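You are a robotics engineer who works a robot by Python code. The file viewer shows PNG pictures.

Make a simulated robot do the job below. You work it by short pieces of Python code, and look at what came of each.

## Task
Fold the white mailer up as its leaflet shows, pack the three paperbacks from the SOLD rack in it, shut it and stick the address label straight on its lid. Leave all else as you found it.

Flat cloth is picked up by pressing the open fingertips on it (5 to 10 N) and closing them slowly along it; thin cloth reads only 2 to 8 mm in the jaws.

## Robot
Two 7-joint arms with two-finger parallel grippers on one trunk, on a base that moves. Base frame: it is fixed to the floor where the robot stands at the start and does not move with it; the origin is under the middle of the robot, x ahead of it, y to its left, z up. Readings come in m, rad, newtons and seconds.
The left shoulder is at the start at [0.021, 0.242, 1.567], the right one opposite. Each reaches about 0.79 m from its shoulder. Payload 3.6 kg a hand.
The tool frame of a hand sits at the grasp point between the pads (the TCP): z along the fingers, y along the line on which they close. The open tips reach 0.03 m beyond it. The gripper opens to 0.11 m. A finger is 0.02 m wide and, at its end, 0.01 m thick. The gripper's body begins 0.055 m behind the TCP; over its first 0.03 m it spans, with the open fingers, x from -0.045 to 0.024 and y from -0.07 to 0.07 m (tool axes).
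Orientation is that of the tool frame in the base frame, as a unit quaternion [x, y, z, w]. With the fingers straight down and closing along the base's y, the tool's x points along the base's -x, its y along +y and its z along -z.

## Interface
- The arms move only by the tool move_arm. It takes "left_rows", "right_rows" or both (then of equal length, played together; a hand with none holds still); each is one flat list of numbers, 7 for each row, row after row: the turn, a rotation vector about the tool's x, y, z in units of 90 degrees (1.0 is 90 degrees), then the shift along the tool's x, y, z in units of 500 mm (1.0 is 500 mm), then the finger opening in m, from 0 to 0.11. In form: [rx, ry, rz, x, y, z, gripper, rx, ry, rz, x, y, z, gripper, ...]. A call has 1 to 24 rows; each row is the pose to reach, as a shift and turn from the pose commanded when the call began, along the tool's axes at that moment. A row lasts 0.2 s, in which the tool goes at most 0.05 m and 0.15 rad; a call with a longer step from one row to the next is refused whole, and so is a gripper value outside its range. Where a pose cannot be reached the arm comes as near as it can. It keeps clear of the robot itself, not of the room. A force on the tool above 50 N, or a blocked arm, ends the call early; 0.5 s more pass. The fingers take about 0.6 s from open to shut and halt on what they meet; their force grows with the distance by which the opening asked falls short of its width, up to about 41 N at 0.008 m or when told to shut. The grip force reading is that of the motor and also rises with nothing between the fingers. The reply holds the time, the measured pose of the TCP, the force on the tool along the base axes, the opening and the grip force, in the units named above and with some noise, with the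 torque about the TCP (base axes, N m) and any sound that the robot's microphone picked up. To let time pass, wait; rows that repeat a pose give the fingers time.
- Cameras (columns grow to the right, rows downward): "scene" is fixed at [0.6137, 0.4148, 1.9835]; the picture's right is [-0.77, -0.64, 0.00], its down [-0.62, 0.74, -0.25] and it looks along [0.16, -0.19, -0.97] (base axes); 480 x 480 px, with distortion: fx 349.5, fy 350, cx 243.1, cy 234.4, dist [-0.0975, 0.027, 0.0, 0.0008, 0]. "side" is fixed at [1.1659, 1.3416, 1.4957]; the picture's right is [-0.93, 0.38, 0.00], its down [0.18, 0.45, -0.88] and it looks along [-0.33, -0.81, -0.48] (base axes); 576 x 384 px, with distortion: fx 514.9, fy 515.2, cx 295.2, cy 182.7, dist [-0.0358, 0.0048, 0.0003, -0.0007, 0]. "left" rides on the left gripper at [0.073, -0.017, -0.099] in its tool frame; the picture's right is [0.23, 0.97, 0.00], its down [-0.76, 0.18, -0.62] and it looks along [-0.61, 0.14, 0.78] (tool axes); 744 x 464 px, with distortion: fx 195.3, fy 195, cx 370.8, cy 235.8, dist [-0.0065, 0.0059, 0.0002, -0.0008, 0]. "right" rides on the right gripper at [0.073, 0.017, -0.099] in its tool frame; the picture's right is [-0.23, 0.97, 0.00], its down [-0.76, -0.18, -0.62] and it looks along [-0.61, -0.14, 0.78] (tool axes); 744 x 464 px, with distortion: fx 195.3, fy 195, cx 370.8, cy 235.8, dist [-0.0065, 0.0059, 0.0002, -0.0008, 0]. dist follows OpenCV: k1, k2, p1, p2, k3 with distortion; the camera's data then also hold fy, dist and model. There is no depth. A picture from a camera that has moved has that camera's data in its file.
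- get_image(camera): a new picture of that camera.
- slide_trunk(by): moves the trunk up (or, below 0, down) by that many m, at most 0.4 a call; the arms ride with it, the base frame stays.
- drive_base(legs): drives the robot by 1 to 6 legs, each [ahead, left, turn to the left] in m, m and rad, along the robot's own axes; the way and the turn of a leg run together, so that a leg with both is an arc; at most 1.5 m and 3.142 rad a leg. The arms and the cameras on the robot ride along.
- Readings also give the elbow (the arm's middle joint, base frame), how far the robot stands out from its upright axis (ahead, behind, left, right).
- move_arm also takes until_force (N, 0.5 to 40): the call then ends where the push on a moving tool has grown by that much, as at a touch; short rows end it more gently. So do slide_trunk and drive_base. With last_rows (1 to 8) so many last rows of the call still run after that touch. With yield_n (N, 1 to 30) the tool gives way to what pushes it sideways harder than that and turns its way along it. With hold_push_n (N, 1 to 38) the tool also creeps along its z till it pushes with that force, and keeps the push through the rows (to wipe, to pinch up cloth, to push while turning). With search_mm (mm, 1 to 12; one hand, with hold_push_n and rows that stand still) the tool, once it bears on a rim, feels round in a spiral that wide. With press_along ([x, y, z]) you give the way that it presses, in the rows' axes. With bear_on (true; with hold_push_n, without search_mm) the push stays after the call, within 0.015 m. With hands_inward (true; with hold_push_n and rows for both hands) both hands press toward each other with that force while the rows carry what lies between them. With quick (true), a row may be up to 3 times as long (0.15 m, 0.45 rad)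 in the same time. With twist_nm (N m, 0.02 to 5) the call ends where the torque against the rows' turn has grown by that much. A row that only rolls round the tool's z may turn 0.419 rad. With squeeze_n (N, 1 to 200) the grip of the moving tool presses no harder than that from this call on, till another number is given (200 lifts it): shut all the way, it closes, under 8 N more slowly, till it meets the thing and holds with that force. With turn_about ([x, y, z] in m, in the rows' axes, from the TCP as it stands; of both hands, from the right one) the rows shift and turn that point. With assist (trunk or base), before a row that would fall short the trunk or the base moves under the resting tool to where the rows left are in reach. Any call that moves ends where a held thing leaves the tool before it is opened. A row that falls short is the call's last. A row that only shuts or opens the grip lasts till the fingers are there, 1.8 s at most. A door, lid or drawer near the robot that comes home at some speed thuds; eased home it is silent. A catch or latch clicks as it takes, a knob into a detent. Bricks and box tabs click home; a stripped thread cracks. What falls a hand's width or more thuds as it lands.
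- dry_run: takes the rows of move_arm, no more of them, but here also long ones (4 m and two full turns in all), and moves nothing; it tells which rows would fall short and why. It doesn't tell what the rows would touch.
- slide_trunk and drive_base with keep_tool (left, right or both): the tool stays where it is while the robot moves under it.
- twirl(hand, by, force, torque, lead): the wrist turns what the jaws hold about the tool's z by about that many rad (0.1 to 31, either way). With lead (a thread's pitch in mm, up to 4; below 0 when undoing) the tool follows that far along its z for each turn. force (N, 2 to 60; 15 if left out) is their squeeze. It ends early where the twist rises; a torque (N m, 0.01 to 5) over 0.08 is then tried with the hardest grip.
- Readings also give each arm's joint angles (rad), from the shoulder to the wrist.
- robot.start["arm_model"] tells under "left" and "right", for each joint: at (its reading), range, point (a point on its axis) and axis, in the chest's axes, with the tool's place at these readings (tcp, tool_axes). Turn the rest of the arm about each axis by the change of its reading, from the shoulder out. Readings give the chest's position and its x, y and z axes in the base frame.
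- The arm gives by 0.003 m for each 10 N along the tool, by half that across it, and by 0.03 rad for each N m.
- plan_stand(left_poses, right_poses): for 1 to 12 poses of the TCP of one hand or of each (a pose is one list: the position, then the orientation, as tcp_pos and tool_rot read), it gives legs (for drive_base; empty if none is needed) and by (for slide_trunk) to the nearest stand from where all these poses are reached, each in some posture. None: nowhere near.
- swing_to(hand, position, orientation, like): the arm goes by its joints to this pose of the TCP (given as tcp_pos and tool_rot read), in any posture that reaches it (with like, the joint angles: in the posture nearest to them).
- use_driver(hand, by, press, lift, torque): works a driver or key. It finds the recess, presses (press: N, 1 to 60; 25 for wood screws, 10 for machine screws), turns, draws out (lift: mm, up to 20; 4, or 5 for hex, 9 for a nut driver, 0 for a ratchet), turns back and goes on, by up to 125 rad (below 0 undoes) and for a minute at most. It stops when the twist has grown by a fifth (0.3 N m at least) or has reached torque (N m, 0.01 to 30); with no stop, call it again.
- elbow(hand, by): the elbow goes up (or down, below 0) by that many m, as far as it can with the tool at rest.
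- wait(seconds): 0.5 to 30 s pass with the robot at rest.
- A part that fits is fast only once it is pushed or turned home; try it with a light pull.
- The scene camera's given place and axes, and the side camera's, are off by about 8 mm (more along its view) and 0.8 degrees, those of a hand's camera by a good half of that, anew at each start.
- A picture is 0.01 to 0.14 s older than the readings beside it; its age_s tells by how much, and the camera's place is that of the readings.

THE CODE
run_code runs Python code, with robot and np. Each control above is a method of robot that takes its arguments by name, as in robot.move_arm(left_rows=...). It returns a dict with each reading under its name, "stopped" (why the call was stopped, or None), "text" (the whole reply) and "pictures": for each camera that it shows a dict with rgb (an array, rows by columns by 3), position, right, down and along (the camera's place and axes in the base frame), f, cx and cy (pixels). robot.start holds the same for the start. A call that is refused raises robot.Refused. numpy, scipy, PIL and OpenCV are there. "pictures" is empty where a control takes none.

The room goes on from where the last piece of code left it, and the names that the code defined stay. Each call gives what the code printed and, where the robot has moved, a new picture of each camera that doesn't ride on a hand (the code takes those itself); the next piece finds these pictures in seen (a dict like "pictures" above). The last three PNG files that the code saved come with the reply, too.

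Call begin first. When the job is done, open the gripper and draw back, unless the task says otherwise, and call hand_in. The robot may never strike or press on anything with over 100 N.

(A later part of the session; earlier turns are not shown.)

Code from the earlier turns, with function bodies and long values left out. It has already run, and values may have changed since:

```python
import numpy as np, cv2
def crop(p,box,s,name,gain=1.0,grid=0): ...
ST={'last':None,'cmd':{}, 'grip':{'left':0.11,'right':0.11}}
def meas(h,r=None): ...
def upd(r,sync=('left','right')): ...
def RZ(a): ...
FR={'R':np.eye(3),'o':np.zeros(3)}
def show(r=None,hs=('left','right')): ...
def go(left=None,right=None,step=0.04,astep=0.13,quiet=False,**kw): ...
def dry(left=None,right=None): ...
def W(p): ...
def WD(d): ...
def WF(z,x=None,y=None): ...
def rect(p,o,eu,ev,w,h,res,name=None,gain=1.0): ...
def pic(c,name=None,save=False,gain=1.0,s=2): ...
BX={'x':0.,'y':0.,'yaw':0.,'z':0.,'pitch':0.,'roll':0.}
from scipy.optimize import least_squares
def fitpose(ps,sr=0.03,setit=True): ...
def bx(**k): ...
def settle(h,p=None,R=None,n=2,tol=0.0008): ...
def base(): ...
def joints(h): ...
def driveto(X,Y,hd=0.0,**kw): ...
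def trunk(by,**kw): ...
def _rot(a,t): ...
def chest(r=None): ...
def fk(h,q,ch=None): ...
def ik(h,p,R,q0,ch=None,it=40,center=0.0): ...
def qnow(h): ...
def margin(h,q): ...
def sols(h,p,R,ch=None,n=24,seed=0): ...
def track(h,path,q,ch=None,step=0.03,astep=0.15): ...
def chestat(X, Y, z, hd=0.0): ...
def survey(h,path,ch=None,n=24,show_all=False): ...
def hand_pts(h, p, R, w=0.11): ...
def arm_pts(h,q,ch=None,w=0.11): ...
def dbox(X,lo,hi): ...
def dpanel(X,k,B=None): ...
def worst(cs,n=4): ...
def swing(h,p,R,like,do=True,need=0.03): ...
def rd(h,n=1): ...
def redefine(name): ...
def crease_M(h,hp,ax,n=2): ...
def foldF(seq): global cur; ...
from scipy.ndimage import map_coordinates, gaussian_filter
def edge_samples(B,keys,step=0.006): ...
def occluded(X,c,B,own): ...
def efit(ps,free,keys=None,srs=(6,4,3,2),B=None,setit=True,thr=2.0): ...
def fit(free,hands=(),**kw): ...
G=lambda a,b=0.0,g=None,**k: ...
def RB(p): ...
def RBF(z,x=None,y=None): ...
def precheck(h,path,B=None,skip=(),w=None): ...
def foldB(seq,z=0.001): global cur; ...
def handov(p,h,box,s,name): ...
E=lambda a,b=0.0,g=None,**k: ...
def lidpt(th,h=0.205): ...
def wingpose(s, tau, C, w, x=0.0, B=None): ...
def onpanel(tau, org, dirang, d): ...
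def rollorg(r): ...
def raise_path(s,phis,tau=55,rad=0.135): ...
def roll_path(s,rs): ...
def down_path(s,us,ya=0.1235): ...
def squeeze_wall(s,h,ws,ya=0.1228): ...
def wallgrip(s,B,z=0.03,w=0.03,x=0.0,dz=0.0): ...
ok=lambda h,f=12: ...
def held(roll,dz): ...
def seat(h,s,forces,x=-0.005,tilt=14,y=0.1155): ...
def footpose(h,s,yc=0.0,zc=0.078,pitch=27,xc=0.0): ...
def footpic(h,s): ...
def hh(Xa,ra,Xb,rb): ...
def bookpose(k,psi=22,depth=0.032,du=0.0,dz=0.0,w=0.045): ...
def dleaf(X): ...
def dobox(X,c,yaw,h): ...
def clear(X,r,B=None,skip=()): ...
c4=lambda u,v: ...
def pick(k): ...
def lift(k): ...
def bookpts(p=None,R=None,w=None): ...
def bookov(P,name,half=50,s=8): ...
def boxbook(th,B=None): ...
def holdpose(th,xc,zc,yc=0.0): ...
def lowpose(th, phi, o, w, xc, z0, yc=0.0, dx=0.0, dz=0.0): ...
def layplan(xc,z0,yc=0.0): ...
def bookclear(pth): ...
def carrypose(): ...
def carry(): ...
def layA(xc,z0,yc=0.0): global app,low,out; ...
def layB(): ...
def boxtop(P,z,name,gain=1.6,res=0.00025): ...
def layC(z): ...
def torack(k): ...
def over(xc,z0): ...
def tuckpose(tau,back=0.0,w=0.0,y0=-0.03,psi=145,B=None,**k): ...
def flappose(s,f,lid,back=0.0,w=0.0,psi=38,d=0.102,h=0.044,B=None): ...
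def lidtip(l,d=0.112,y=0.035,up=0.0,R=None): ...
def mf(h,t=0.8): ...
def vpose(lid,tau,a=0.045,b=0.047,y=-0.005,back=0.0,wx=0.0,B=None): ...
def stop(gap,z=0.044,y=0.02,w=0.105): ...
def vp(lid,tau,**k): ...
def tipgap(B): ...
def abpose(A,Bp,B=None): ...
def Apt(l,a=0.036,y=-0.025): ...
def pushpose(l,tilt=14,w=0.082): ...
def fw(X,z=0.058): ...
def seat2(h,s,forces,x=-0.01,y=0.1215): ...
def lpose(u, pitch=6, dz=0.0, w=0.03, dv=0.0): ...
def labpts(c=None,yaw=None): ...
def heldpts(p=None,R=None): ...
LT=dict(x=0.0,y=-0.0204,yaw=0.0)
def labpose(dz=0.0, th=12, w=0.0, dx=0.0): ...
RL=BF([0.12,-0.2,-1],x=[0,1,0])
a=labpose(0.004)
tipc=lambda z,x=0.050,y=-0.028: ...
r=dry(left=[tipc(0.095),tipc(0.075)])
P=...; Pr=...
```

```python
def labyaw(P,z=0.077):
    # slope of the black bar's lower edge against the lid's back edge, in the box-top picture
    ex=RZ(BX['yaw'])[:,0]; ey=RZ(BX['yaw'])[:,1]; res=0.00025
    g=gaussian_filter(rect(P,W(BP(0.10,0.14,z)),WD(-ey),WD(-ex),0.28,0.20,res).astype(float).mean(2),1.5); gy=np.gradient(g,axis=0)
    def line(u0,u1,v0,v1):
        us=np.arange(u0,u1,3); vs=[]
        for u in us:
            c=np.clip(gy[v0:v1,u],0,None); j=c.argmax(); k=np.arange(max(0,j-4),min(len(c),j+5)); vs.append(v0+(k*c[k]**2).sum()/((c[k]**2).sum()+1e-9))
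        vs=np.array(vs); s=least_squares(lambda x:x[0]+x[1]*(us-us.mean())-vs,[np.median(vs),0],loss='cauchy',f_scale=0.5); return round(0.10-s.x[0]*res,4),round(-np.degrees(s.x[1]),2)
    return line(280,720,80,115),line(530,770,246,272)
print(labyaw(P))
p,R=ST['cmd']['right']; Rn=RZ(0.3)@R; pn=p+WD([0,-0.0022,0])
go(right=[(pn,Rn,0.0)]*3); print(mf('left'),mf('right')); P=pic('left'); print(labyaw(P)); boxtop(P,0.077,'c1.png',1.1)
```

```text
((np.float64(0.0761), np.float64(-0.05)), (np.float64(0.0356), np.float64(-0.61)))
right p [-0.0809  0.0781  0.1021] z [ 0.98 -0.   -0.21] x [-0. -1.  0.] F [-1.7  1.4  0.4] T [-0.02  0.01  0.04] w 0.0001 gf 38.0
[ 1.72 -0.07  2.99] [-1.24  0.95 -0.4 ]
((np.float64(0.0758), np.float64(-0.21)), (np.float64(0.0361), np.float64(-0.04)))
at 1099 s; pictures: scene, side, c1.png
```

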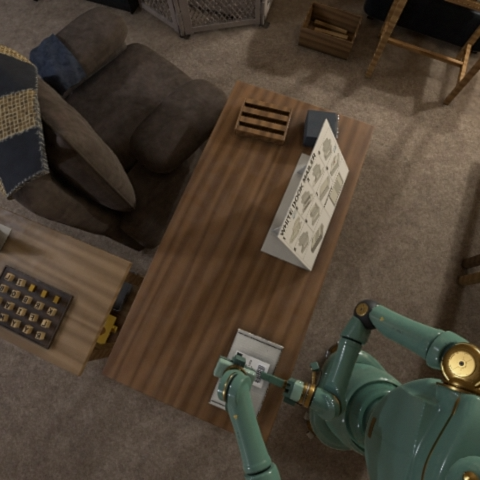

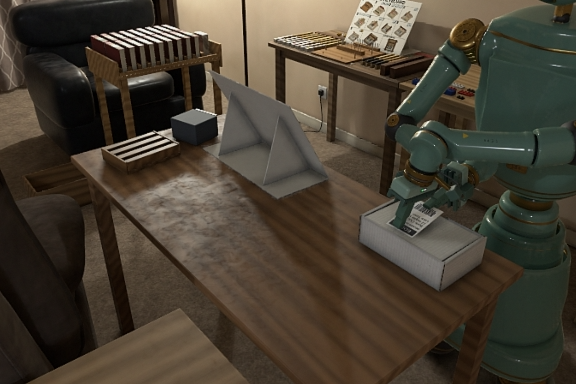

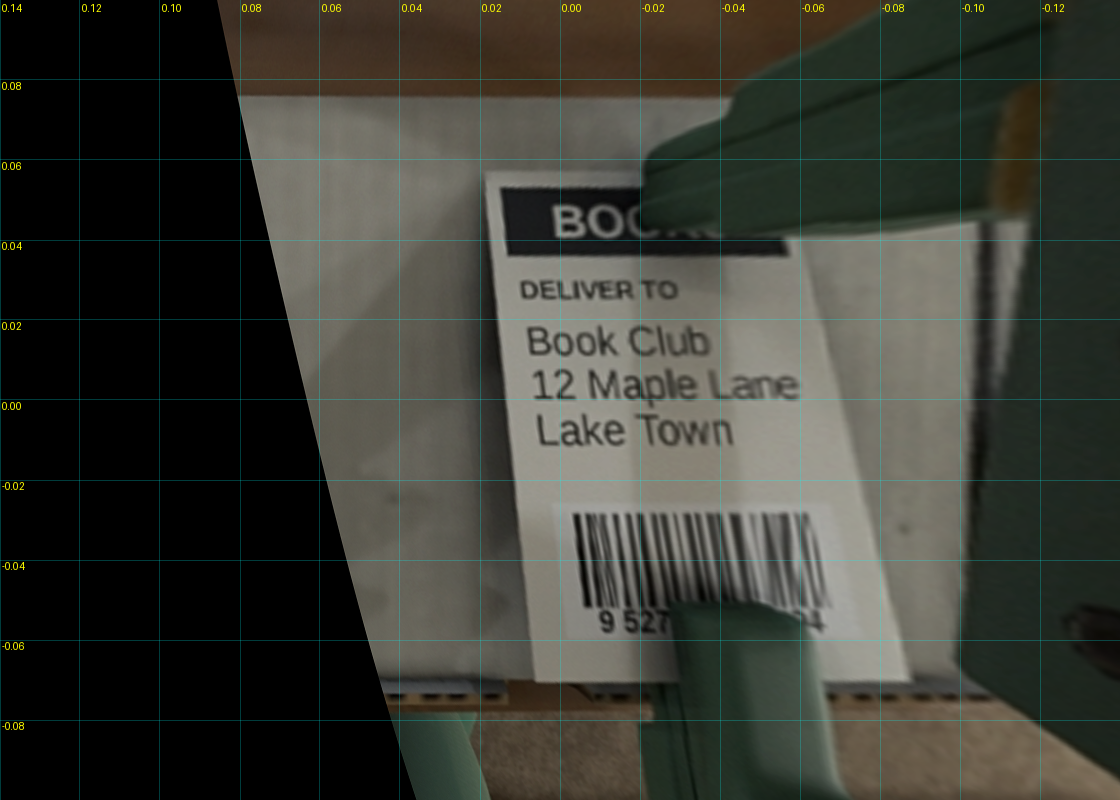

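```python
p,R=ST['cmd']['right']
go(right=[(p+[0,0,0.002],R,0.009)]*5); print(mf('left'),mf('right')); P=pic('left'); print(labyaw(P)); boxtop(P,0.077,'c1.png',1.1)
Pr=pic('right'); crop(Pr,(300,90,420,220),6,'c2.png',1.2,20)
```

```text
right p [-0.0803  0.0778  0.1038] z [ 0.98 -0.01 -0.21] x [-0.01 -1.    0.  ] F [ 0.1 -0.3  0. ] T [ 0.02 -0.01  0.01] w 0.01 gf 0.5
[-0.52  0.38  3.07] [ 0.1   0.03 -0.52]
((np.float64(0.0758), np.float64(-0.21)), (np.float64(0.0359), np.float64(-0.11)))
at 1102 s; pictures: scene, side, c1.png, c2.png
```

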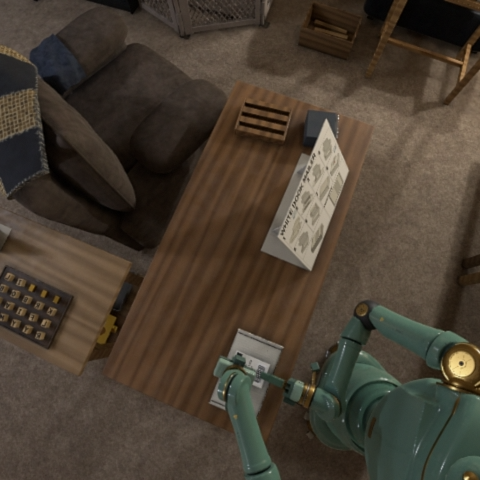

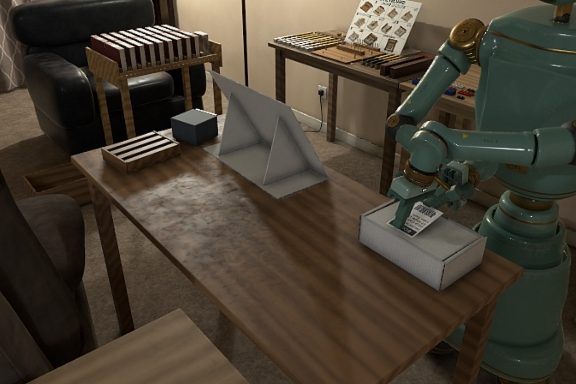

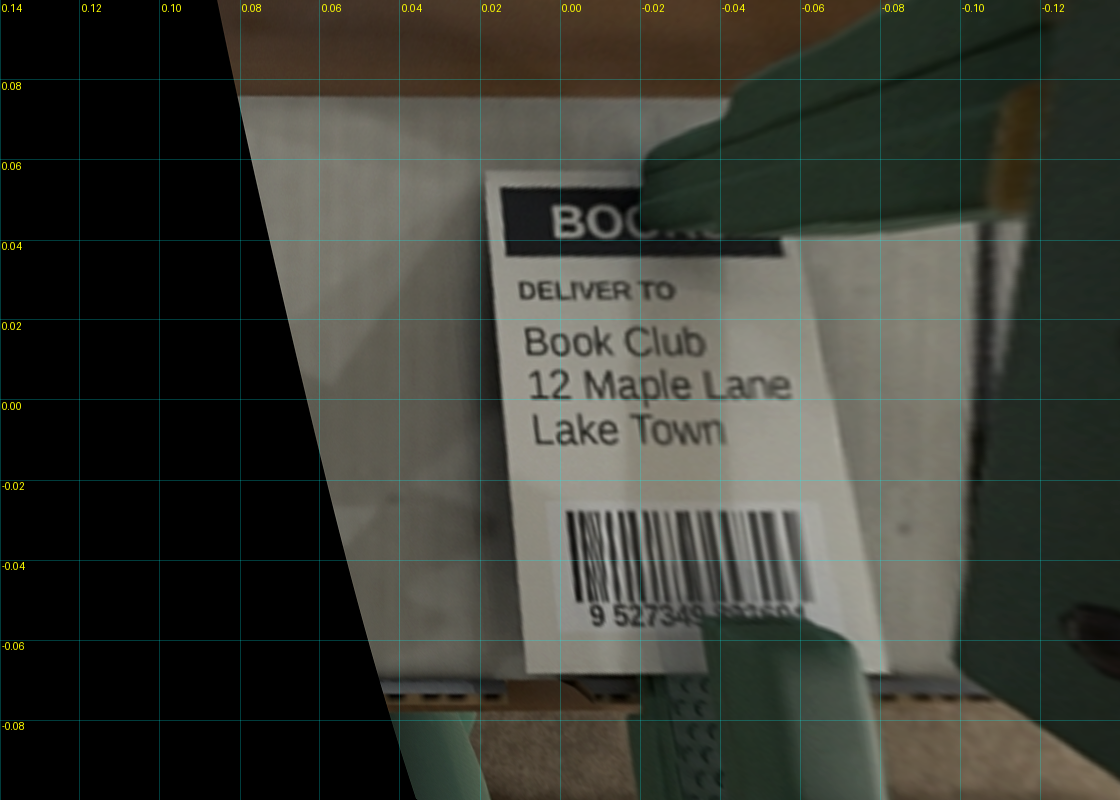

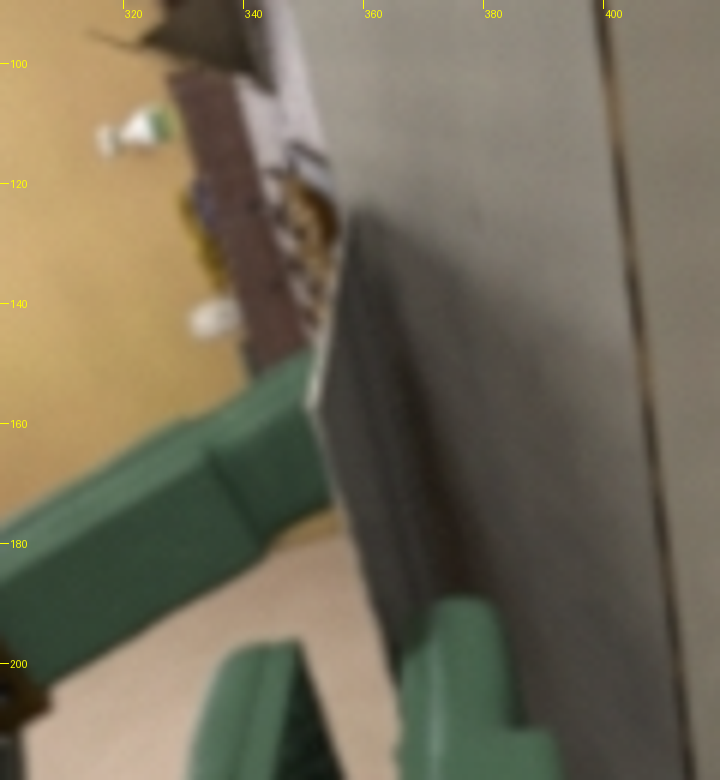

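```python
p,R=ST['cmd']['right']; exw=WD(RZ(BX['yaw'])[:,0])
r=dry(right=[(p-exw*0.03,R,0.009)])
go(right=[(p-exw*0.03,R,0.009)],step=0.002); print(mf('left'),mf('right')); P=pic('left'); print(labyaw(P)); boxtop(P,0.076,'c1.png',1.1)
Pr=pic('right'); crop(Pr,(280,60,460,240),5,'c2.png',1.2,20)
```

```text
dry: every row is in reach
right p [-0.1101  0.079   0.1027] z [ 0.98 -0.01 -0.21] x [-0.01 -1.    0.  ] F [-0.4  0.2  0.5] T [-0.02  0.04 -0.02] w 0.01 gf 0.0
[1.33 0.62 3.77] [-0.19 -0.    0.07]
((np.float64(0.0763), np.float64(-0.05)), (np.float64(0.035), np.float64(-0.07)))
at 1107 s; pictures: scene, side, c1.png, c2.png
```

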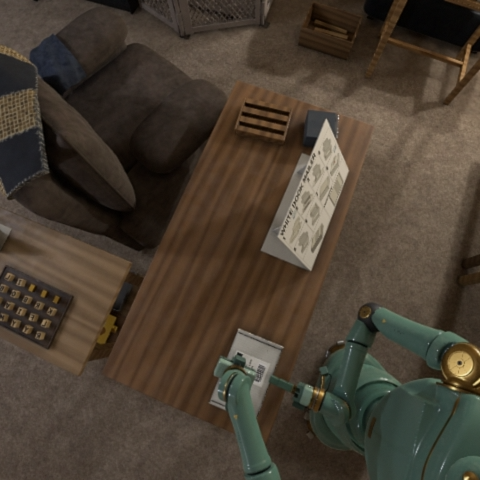

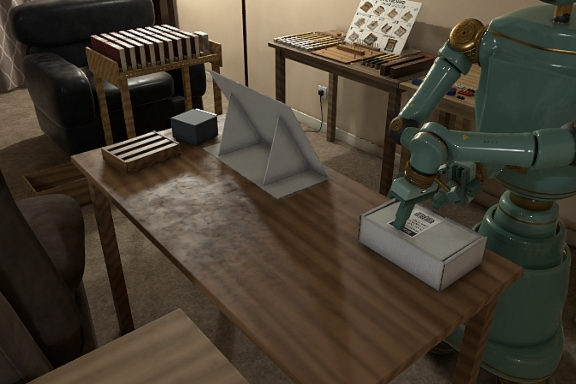

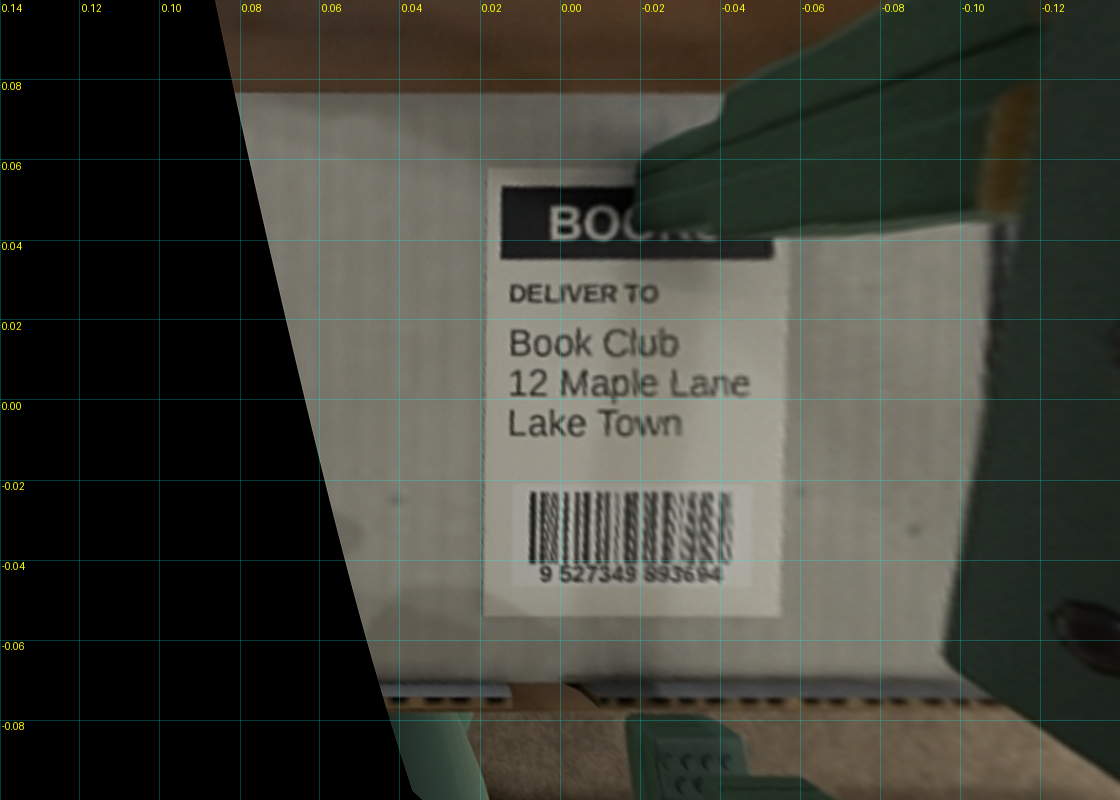

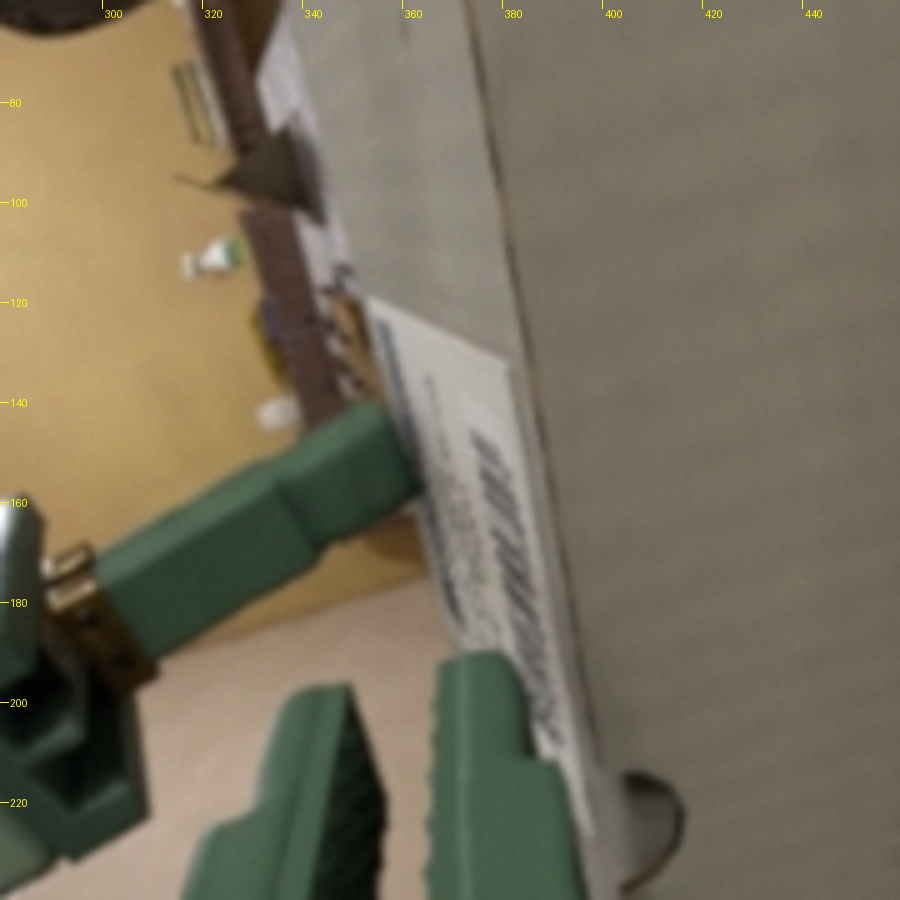

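```python
upd(ST['last'],sync=('left',)); p,R=ST['cmd']['left']; go(left=[(p,R)]*6,hold_push_n=10,bear_on=True,press_along=[float(v) for v in R.T@[0,0,-1.]])
p,R=ST['cmd']['right']
pr=[(p+WD([-0.005,-0.01,0.03]),R,0.009),(p+WD([0.0,-0.16,0.07]),R,0.03),(W([-0.10,-0.17,0.22]),WF([0.7,0,-0.7],x=[0,-1,0]),0.05)]
precheck('right',pr,arm=True); r=dry(right=pr)
if 'every row' in r['text']: go(right=pr,step=0.025)
def liftoff(h,dz=0.012):
    upd(ST['last'],sync=(h,)); p,R=ST['cmd'][h]; go(**{h:[(p+[0,0,dz],R,0.0)]},step=0.004,quiet=True); upd(robot.wait(seconds=0.5),sync=(h,))
liftoff('left',0.016); show(hs=['left'])
P=pic('left'); print(labyaw(P)); boxtop(P,0.076,'c1.png',1.1)
```

```text
left p [0.036  0.0765 0.107 ] z [ 0.12 -0.19 -0.97] x [ 0.03  0.98 -0.19] F [0.9 1.3 9.6] T [ 0.07 -0.01 -0.05] w 0.0 gf 29.8
  ik err 0.015 marg 0.03 qend [ 1.22  1.24 -1.11  2.46  1.19 -1.64  0.14]
  clear [('F', 0.024), ('lid', 0.026), ('T', 0.027), ('MR', 0.047)]
  arm [('table', 0.153), ('F', 0.17), ('SR', 0.173), ('T', 0.175)]
dry: right hand would fall short: row 3 (row 3: joint 4 at its end (1 is at the shoulder); short by 0.074 m and 0.436 rad; another posture of the arm reaches the last pose; with assist the robot looks for a place from which the rows are in reach)
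left p [0.0366 0.0771 0.1174] z [ 0.11 -0.19 -0.97] x [ 0.03  0.98 -0.19] F [0.5 0.4 0.1] T [-0.01 -0.02 -0.04] w 0.0 gf 29.2
((np.float64(0.0753), np.float64(-0.17)), (np.float64(0.034), np.float64(-0.12)))
at 1110 s; pictures: scene, side, c1.png
```

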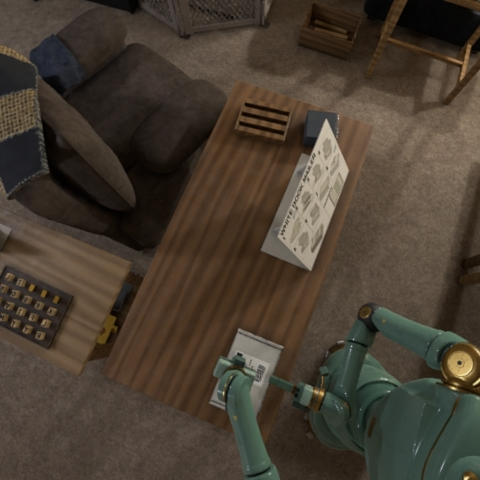

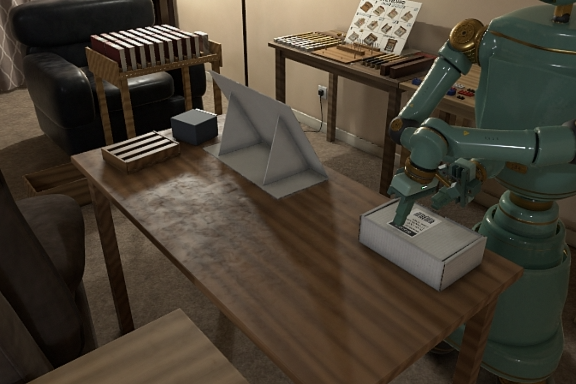

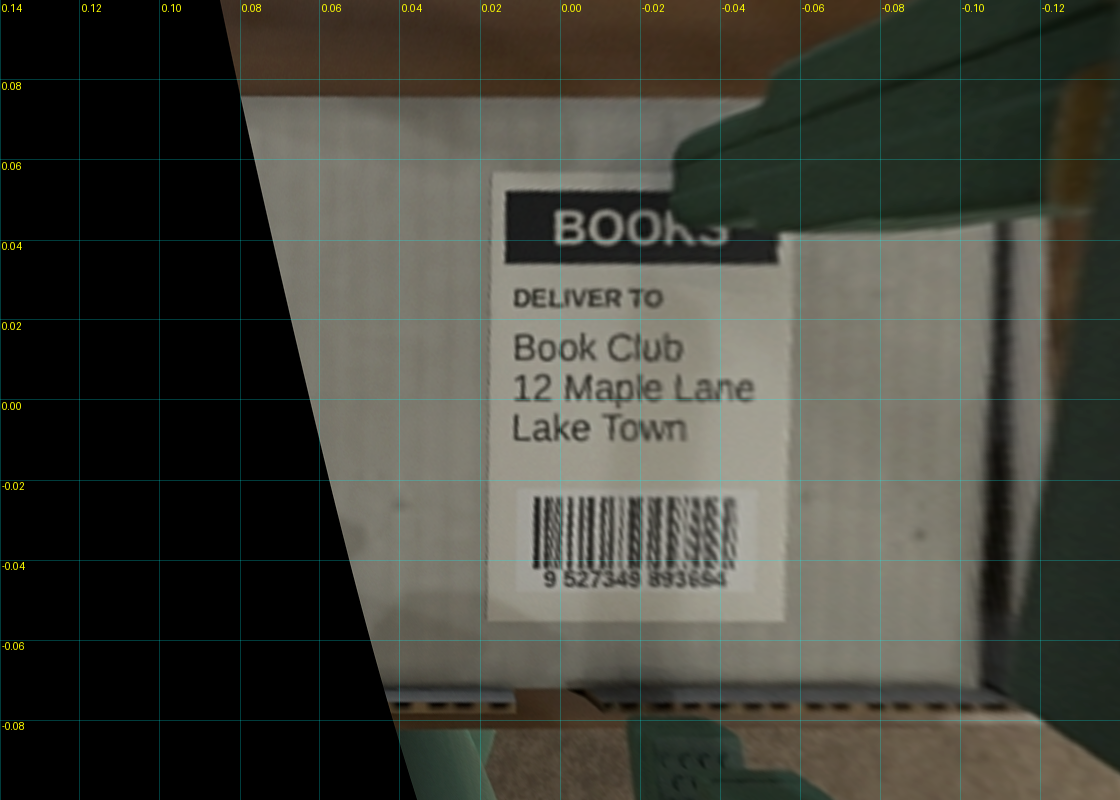

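```python
print(dry(right=pr[:2]))
r=go(right=pr[:2])
show(r)
P=pic('left','l.png',True)
boxtop(P,0.076,'c1.png',1.1)
```

```text
dry: every row is in reach
{'stopped': None, 'text': 'every row is in reach', 'every row is in reach': '', 'pictures': {}}
right p [-0.1117 -0.079   0.1726] z [ 0.98 -0.01 -0.21] x [-0.01 -1.    0.  ] F [0.2 0.7 0.1] T [ 0.02 -0.02 -0.01] w 0.0301 gf 0.1
left p [0.0366 0.077  0.1173] z [ 0.11 -0.19 -0.97] x [ 0.03  0.98 -0.19] F [-0.2  0.5  0.1] T [-0.01 -0.01  0.02] w 0.0 gf 29.5
right p [-0.1117 -0.079   0.1726] z [ 0.98 -0.01 -0.21] x [-0.01 -1.    0.  ] F [0.2 0.7 0.1] T [ 0.02 -0.02 -0.01] w 0.0301 gf 0.1
at 1112 s; pictures: scene, side, l.png.png, c1.png
```

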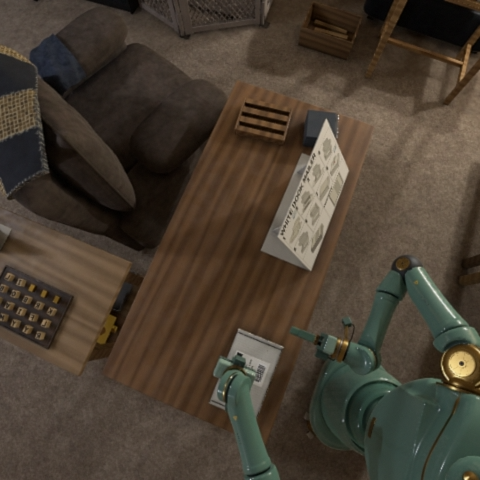

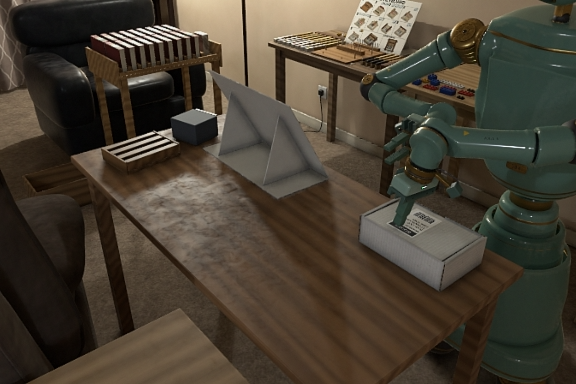

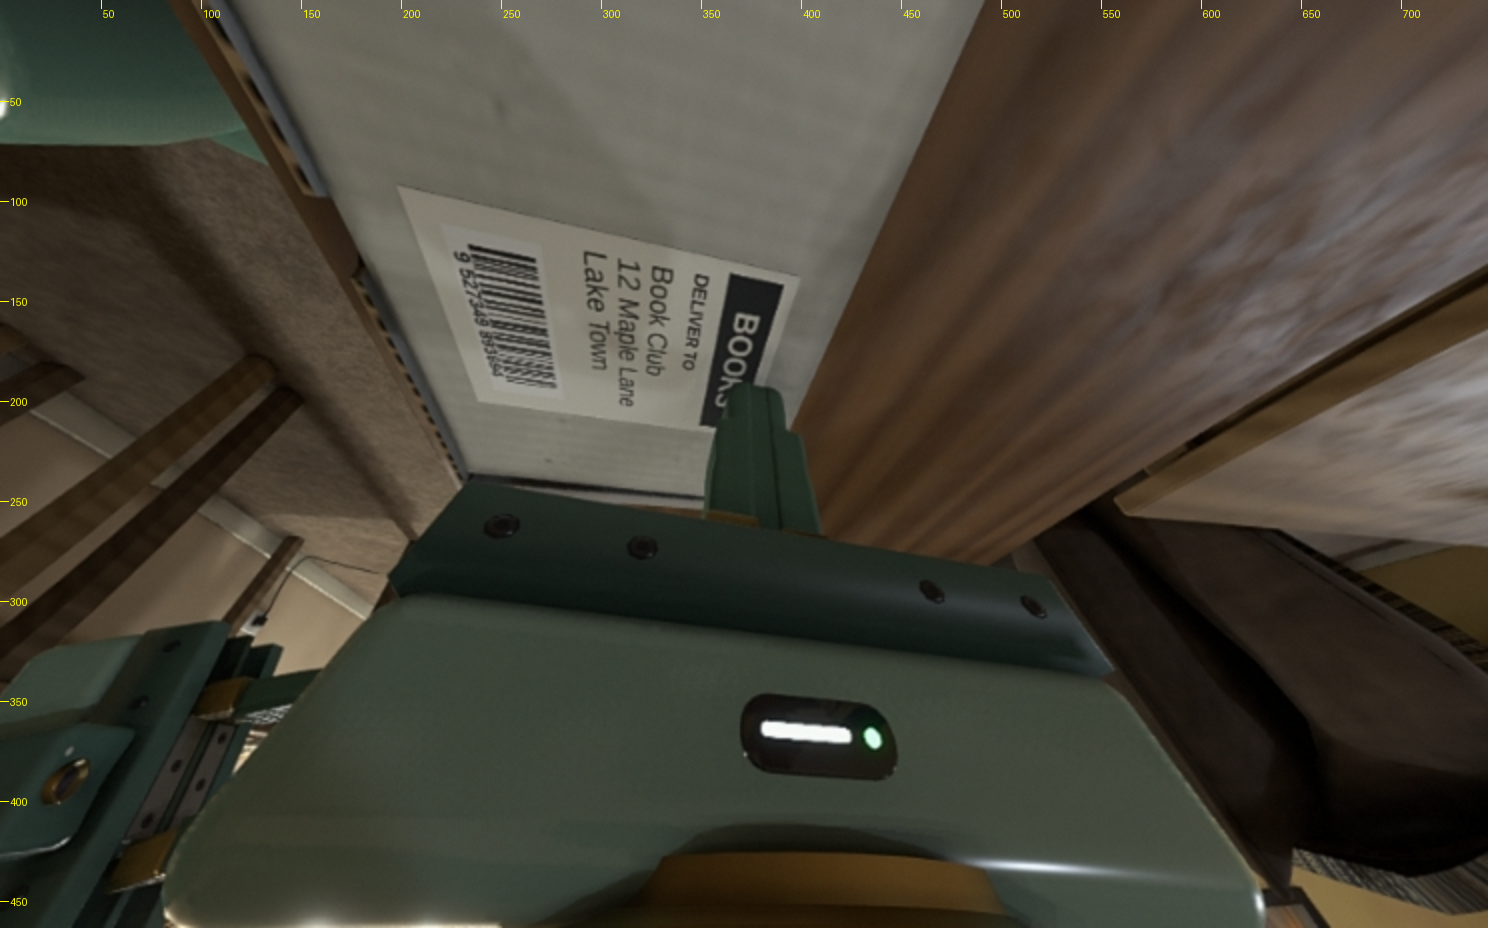

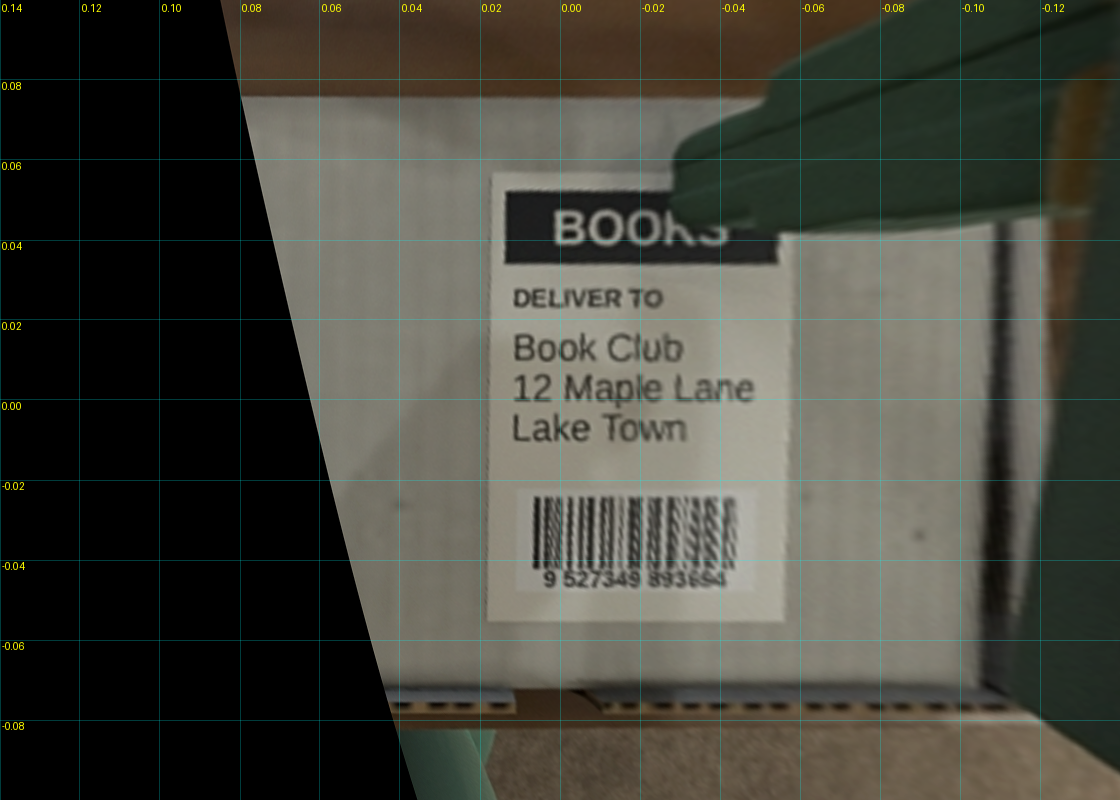

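```python
print(tipc(0.09))
def tc(z,cx,cy): return tipc(z,cx+0.008,cy-0.008)
pts=[(0.0,-0.02),(0.045,0.008),(0.045,-0.047),(0.0,0.008),(0.0,-0.047),(-0.043,-0.02),(-0.043,0.008),(-0.043,-0.047)]
for q in pts:
    a=tc(0.09,*q)
    print(q); dry(left=[a]); 
```

```text
(array([0.5761, 0.5306, 0.8794]), array([[-0.2745,  0.9464,  0.1703],
       [ 0.942 ,  0.3002, -0.1503],
       [-0.1934,  0.1191, -0.9739]]), 0.0)
(0.0, -0.02)
dry: every row is in reach
(0.045, 0.008)
dry: every row is in reach
(0.045, -0.047)
dry: every row is in reach
(0.0, 0.008)
dry: every row is in reach
(0.0, -0.047)
dry: every row is in reach
(-0.043, -0.02)
dry: every row is in reach
(-0.043, 0.008)
dry: every row is in reach
(-0.043, -0.047)
dry: every row is in reach
at 1112 s; pictures: scene, side
```

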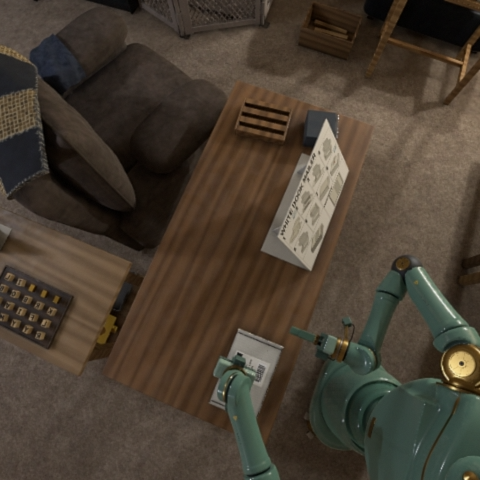

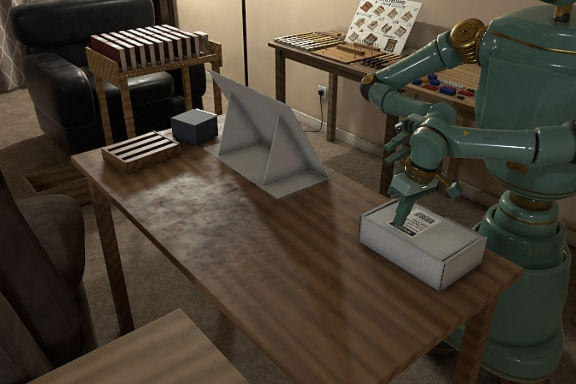

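```python
def presslab(cx,cy,F=10):
    r=go(left=[tc(0.088,cx,cy)],step=0.02,quiet=True)
    r=go(left=[tc(0.070,cx,cy)],step=0.002,until_force=1.5,quiet=True)
    print('touch',r['stopped']); show(r,('left',))
    p,R=meas('left')[:2] if False else (None,None)
    return r
r=presslab(0.0,-0.02)
print(ST.keys() if hasattr(ST,'keys') else ST)
print(ST)
```

```text
>> stopped in row 8 (left hand): the force on the tool changed by as much as was asked; the commanded pose now lies on the row's line, as far along as the tool got
touch stopped in row 8 (left hand): the force on the tool changed by as much as was asked; the commanded pose now lies on the row's line, as far along as the tool got
left p [-0.0064  0.0784  0.1061] z [ 0.11 -0.19 -0.97] x [ 0.03  0.98 -0.19] F [0.3 0.5 0. ] T [ 0.   -0.02  0.  ] w 0.0 gf 29.7
dict_keys(['last', 'cmd', 'grip', 'ok'])
{'last': {'stopped': "stopped in row 8 (left hand): the force on the tool changed by as much as was asked; the commanded pose now lies on the row's line, as far along as the tool got", 'text': "time_s: 1114.6\nleft_tcp_pos: [0.5367, 0.5184, 0.8663]\nleft_tool_rot: [0.591, 0.799, -0.01, 0.113]\nleft_force: [0.1, 0.6, 0.0]\nleft_ft_torque: [0.01, -0.02, 0.0]\nleft_grip_width: 0.0\nleft_gripper_force: 29.7\nleft_joint angles: [1.491, 0.117, -1.456, 1.22, 1.754, -1.585, -0.04]\nleft_elbow: [0.2792, 0.7236, 1.063]\nright_tcp_pos: [0.4852, 0.3361, 0.9327]\nright_tool_rot: [0.626, -0.459, 0.373, -0.507]\nright_force: [-0.2, 0.7, 0.6]\nright_ft_torque: [-0.06, -0.01, 0.0]\nright_grip_width: 0.0301\nright_gripper_force: 0.1\nright_joint angles: [0.874, 0.892, -1.414, 2.436, 0.026, -1.833, 0.515]\nright_elbow: [0.3536, -0.0069, 0.9759]\nleft joints allow a turn about the tool's z of: [2.967, -3.142]\ntrunk travel left (down, up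): [-0.26, 0.503]\nrobot x, y, heading: [-0.017, 0.3634, 0.33]\nstands out: [0.62, 0.295, 0.317, 0.532]\nchest position: [0.0512, 0.3851, 1.1466]\nchest axes: [[0.9305, 0.3154, -0.1861], [-0.321, 0.9471, 0.0001], [0.1763, 0.0596, 0.9825]]\nstopped in row 8 (left hand): the force on the tool changed by as much as was asked; the commanded pose now lies on the row's line, as far along as the tool got", 'time_s': 1114.6, 'left_tcp_pos': [0.5367, 0.5184, 0.8663], 'left_tool_rot': [0.591, 0.799, -0.01, 0.113], 'left_force': [0.1, 0.6, 0.0], 'left_ft_torque': [0.01, -0.02, 0.0], 'left_grip_width': 0.0, 'left_gripper_force': 29.7, 'left_joint angles': [1.491, 0.117, -1.456, 1.22, 1.754, -1.585, -0.04], 'left_elbow': [0.2792, 0.7236, 1.063], 'right_tcp_pos': [0.4852, 0.3361, 0.9327], 'right_tool_rot': [0.626, -0.459, 0.373, -0.507], 'right_force': [-0.2, 0.7, 0.6], 'right_ft_torque': [-0.06, -0.01, 0.0], 'right_grip_width': 0.0301, 'right_gripper_force': 0.1, 'right_joint angles': [0.874, 0.892, -1.414, 2.436, 0.026, -1.833, 0.515], 'right_elbow': [0.3536, -0.0069, 0.9759], "left joints allow a turn about the tool's z of": [2.967, -3.142], 'trunk travel left (down, up)': [-0.26, 0.503], 'robot x, y, heading': [-0.017, 0.3634, 0.33], 'stands out': [0.62, 0.295, 0.317, 0.532], 'chest position': [0.0512, 0.3851, 1.1466], 'chest axes': [[0.9305, 0.3154, -0.1861], [-0.321, 0.9471, 0.0001], [0.1763, 0.0596, 0.9825]], 'stopped in row 8 (left hand)': "the force on the tool changed by as much as was asked; the commanded pose now lies on the row's line, as far along as the tool got", 'pictures': {}}, 'cmd': {'left': (array([0.5367, 0.5184, 0.8663]), array([[-0.2763,  0.9462,  0.1687],
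       [ 0.9416,  0.3016, -0.1495],
       [-0.1923,  0.1175, -0.9743]])), 'right': (array([0.4864, 0.3345, 0.9338]), array([[ 0.3034, -0.1968,  0.9323],
       [-0.9529, -0.0636,  0.2966],
       [ 0.0009, -0.9784, -0.2069]]))}, 'grip': {'left': 0.0, 'right': 0.03}, 'ok': False}
at 1115 s; pictures: scene, side
```

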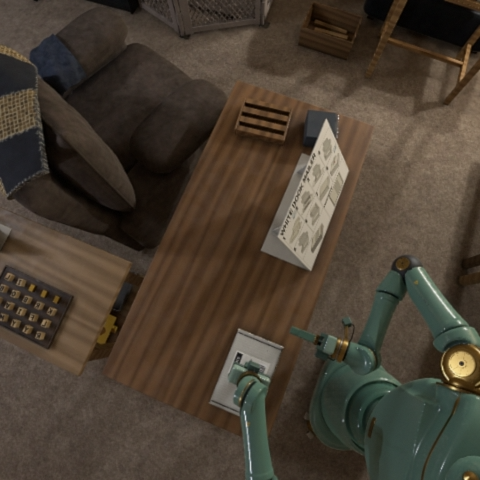

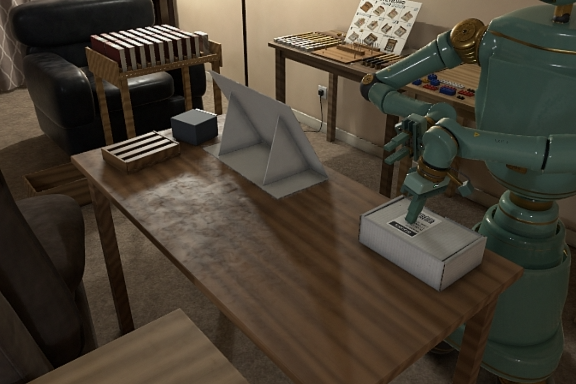

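```python
def pushdown(F=10,n=6):
    p,R=ST['cmd']['left']
    r=go(left=[(p,R)]*n,hold_push_n=F,press_along=(R.T@np.array([0,0,-1.])).tolist(),quiet=True)
    print('push',r['stopped']); show(r,('left',))
    liftoff('left',0.014)
    show(None,('left',))
pushdown()
for q in [(0.045,0.008),(0.045,-0.047)]:
    r=presslab(*q); pushdown()
P=pic('left')
boxtop(P,0.076,'c1.png',1.1)
```

```text
push None
left p [-0.0059  0.0773  0.1058] z [ 0.12 -0.19 -0.97] x [ 0.03  0.98 -0.19] F [ 1.1  2.  10. ] T [ 0.1  -0.02  0.  ] w 0.0 gf 29.6
left p [-0.0054  0.0765  0.1143] z [ 0.11 -0.19 -0.97] x [ 0.03  0.98 -0.19] F [ 0.1 -0.1  0. ] T [-0.03  0.01 -0.01] w 0.0 gf 29.1
  >> stopped in row 7 (left hand): the force on the tool changed by as much as was asked; the commanded pose now lies on the row's line, as far along as the tool got
touch stopped in row 7 (left hand): the force on the tool changed by as much as was asked; the commanded pose now lies on the row's line, as far along as the tool got
left p [0.0377 0.1066 0.1073] z [ 0.12 -0.2  -0.97] x [ 0.03  0.98 -0.2 ] F [1.6 0.  1.1] T [ 0.02 -0.05 -0.01] w 0.0 gf 29.5
push None
left p [0.0373 0.1069 0.1055] z [ 0.12 -0.2  -0.97] x [ 0.03  0.98 -0.2 ] F [-1.5  1.5 10.2] T [ 0.07  0.08 -0.03] w 0.0 gf 29.9
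left p [0.0381 0.1055 0.1159] z [ 0.12 -0.2  -0.97] x [ 0.03  0.98 -0.2 ] F [0.9 0.4 0.7] T [0. 0. 0.] w 0.0 gf 29.2
  >> stopped in row 7 (left hand): the force on the tool changed by as much as was asked; the commanded pose now lies on the row's line, as far along as the tool got
touch stopped in row 7 (left hand): the force on the tool changed by as much as was asked; the commanded pose now lies on the row's line, as far along as the tool got
left p [0.0372 0.0516 0.1081] z [ 0.12 -0.19 -0.97] x [ 0.03  0.98 -0.19] F [ 0.2 -0.8  0.8] T [-0.01 -0.01  0.03] w 0.0 gf 28.4
push None
left p [0.0367 0.0509 0.1065] z [ 0.12 -0.19 -0.97] x [ 0.03  0.98 -0.19] F [1.  1.4 9.4] T [ 0.12  0.   -0.03] w 0.0 gf 29.6
left p [0.0383 0.0519 0.117 ] z [ 0.12 -0.19 -0.97] x [ 0.03  0.98 -0.19] F [-0.4  0.  -0.5] T [ 0.02 -0.02 -0.02] w 0.0 gf 29.6
at 1130 s; pictures: scene, side, c1.png
```

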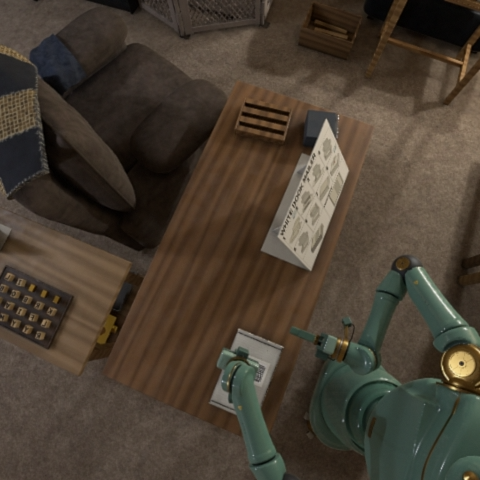

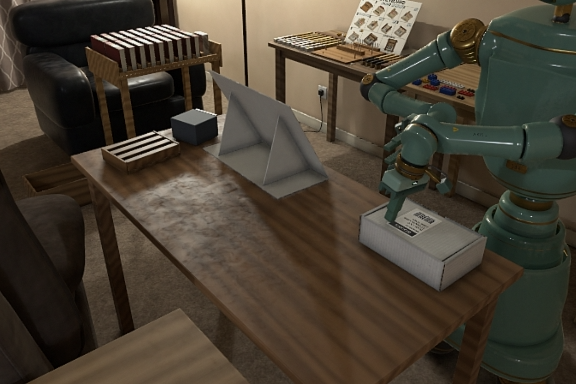

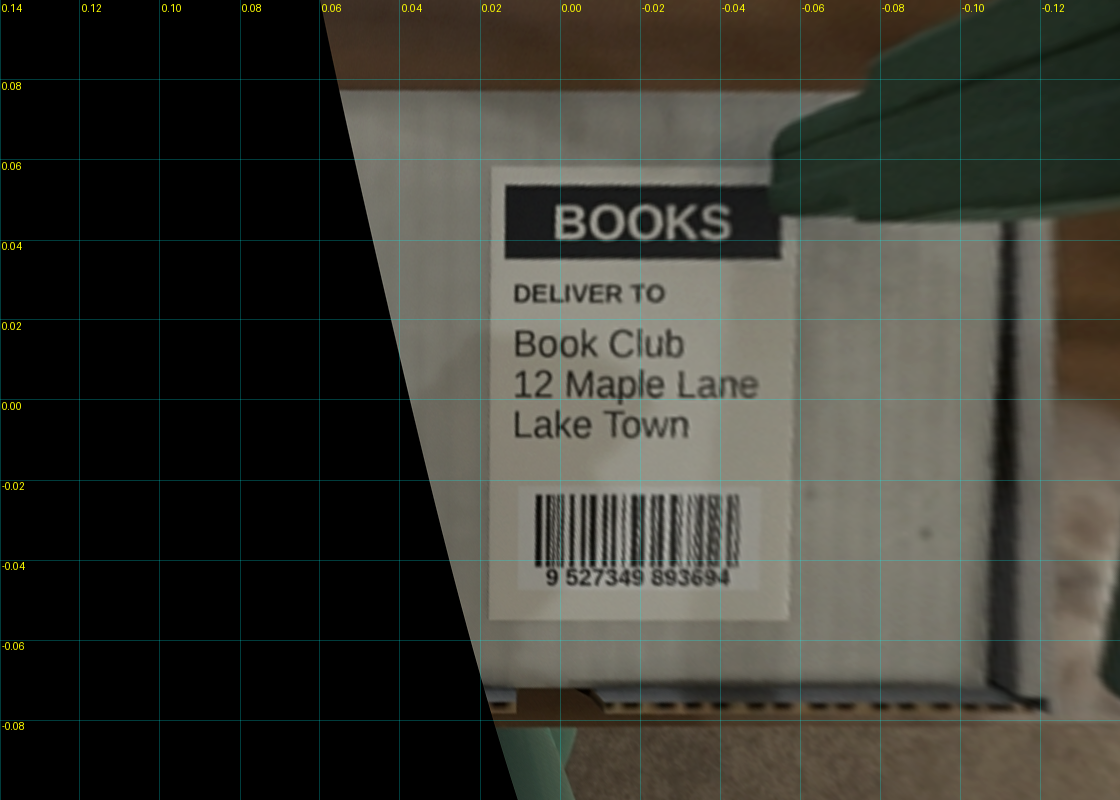

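```python
for q in [(0.0,-0.047),(0.0,0.008),(-0.043,0.008),(-0.043,-0.02),(-0.043,-0.047)]:
    r=presslab(*q)
    if r['stopped'] is None: print('no touch',q)
    pushdown()
go(left=[tc(0.12,0.0,0.0)],step=0.02)
P=pic('left','l',True)
boxtop(P,0.076,'c1.png',1.1)
```

```text
>> stopped in row 7 (left hand): the force on the tool changed by as much as was asked; the commanded pose now lies on the row's line, as far along as the tool got
touch stopped in row 7 (left hand): the force on the tool changed by as much as was asked; the commanded pose now lies on the row's line, as far along as the tool got
left p [-0.0089  0.0501  0.1061] z [ 0.11 -0.19 -0.97] x [ 0.03  0.98 -0.19] F [-0.   0.3 -0.2] T [ 0.02 -0.02  0.02] w 0.0 gf 29.2
push None
left p [-0.0086  0.0494  0.1052] z [ 0.12 -0.2  -0.97] x [ 0.03  0.98 -0.19] F [0.8 1.8 9.8] T [0.1  0.01 0.04] w 0.0 gf 28.9
left p [-0.0096  0.0493  0.1153] z [ 0.11 -0.2  -0.97] x [ 0.03  0.98 -0.19] F [-0.4  0.8 -0.1] T [-0.03 -0.01  0.03] w 0.0 gf 28.6
  >> stopped in row 8 (left hand): the force on the tool changed by as much as was asked; the commanded pose now lies on the row's line, as far along as the tool got
touch stopped in row 8 (left hand): the force on the tool changed by as much as was asked; the commanded pose now lies on the row's line, as far along as the tool got
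left p [-0.0061  0.107   0.1056] z [ 0.11 -0.2  -0.97] x [ 0.03  0.98 -0.19] F [0.8 0.1 0.4] T [-0.03  0.02  0.02] w 0.0 gf 29.7
push None
left p [-0.0063  0.107   0.1054] z [ 0.12 -0.2  -0.97] x [ 0.03  0.98 -0.19] F [ 1.9 -0.7 10.1] T [ 0.02 -0.04  0.01] w 0.0 gf 29.1
left p [-0.0071  0.1064  0.1151] z [ 0.11 -0.2  -0.97] x [ 0.03  0.98 -0.19] F [-1.   0.8 -0.2] T [ 0.02 -0.03  0.03] w 0.0 gf 29.2
  >> stopped in row 8 (left hand): the force on the tool changed by as much as was asked; the commanded pose now lies on the row's line, as far along as the tool got
touch stopped in row 8 (left hand): the force on the tool changed by as much as was asked; the commanded pose now lies on the row's line, as far along as the tool got
left p [-0.0499  0.1067  0.1039] z [ 0.12 -0.19 -0.97] x [ 0.03  0.98 -0.19] F [-1.2 -0.5  0. ] T [ 0.01 -0.01 -0.01] w 0.0 gf 29.4
push None
left p [-0.0508  0.1072  0.1031] z [ 0.12 -0.19 -0.97] x [ 0.03  0.98 -0.19] F [ 0.5  2.2 10.2] T [ 0.11 -0.01  0.03] w 0.0 gf 29.7
left p [-0.05    0.1063  0.1137] z [ 0.12 -0.19 -0.97] x [ 0.03  0.98 -0.19] F [ 0.  -0.6 -0.1] T [-0.01 -0.02 -0.01] w 0.0 gf 29.5
  >> stopped in row 9 (left hand): the force on the tool changed by as much as was asked; the commanded pose now lies on the row's line, as far along as the tool got
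touch stopped in row 9 (left hand): the force on the tool changed by as much as was asked; the commanded pose now lies on the row's line, as far along as the tool got
left p [-0.0491  0.0785  0.104 ] z [ 0.12 -0.2  -0.97] x [ 0.03  0.98 -0.19] F [-0.1 -0.5  0.6] T [-0.01 -0.01  0.04] w 0.0 gf 29.4
push None
left p [-0.0491  0.0783  0.1037] z [ 0.12 -0.2  -0.97] x [ 0.03  0.98 -0.2 ] F [ 2.9  0.1 10.4] T [ 0.01 -0.08  0.02] w 0.0 gf 29.3
left p [-0.0507  0.0772  0.1131] z [ 0.12 -0.19 -0.97] x [ 0.03  0.98 -0.19] F [ 0.   0.1 -0.2] T [-0.02 -0.    0.01] w 0.0 gf 29.6
  >> stopped in row 9 (left hand): the force on the tool changed by as much as was asked; the commanded pose now lies on the row's line, as far along as the tool got
touch stopped in row 9 (left hand): the force on the tool changed by as much as was asked; the commanded pose now lies on the row's line, as far along as the tool got
left p [-0.0481  0.0516  0.1053] z [ 0.11 -0.2  -0.97] x [ 0.03  0.98 -0.2 ] F [1.4 1.4 1.7] T [ 0.01 -0.06 -0.01] w 0.0 gf 29.4
push None
left p [-0.0497  0.0523  0.1046] z [ 0.12 -0.2  -0.97] x [ 0.03  0.98 -0.2 ] F [ 1.2 -0.5  9.8] T [ 0.01 -0.04  0.01] w 0.0 gf 29.0
left p [-0.0489  0.0505  0.1147] z [ 0.11 -0.2  -0.97] x [ 0.03  0.98 -0.2 ] F [ 0.1 -0.7  0.2] T [0.01 0.02 0.01] w 0.0 gf 29.4
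left p [-0.006   0.0997  0.1475] z [ 0.11 -0.2  -0.97] x [ 0.03  0.98 -0.2 ] F [ 0.5  0.4 -0.2] T [ 0.    0.   -0.01] w 0.0 gf 29.2
at 1162 s; pictures: scene, side, l.png, c1.png
```

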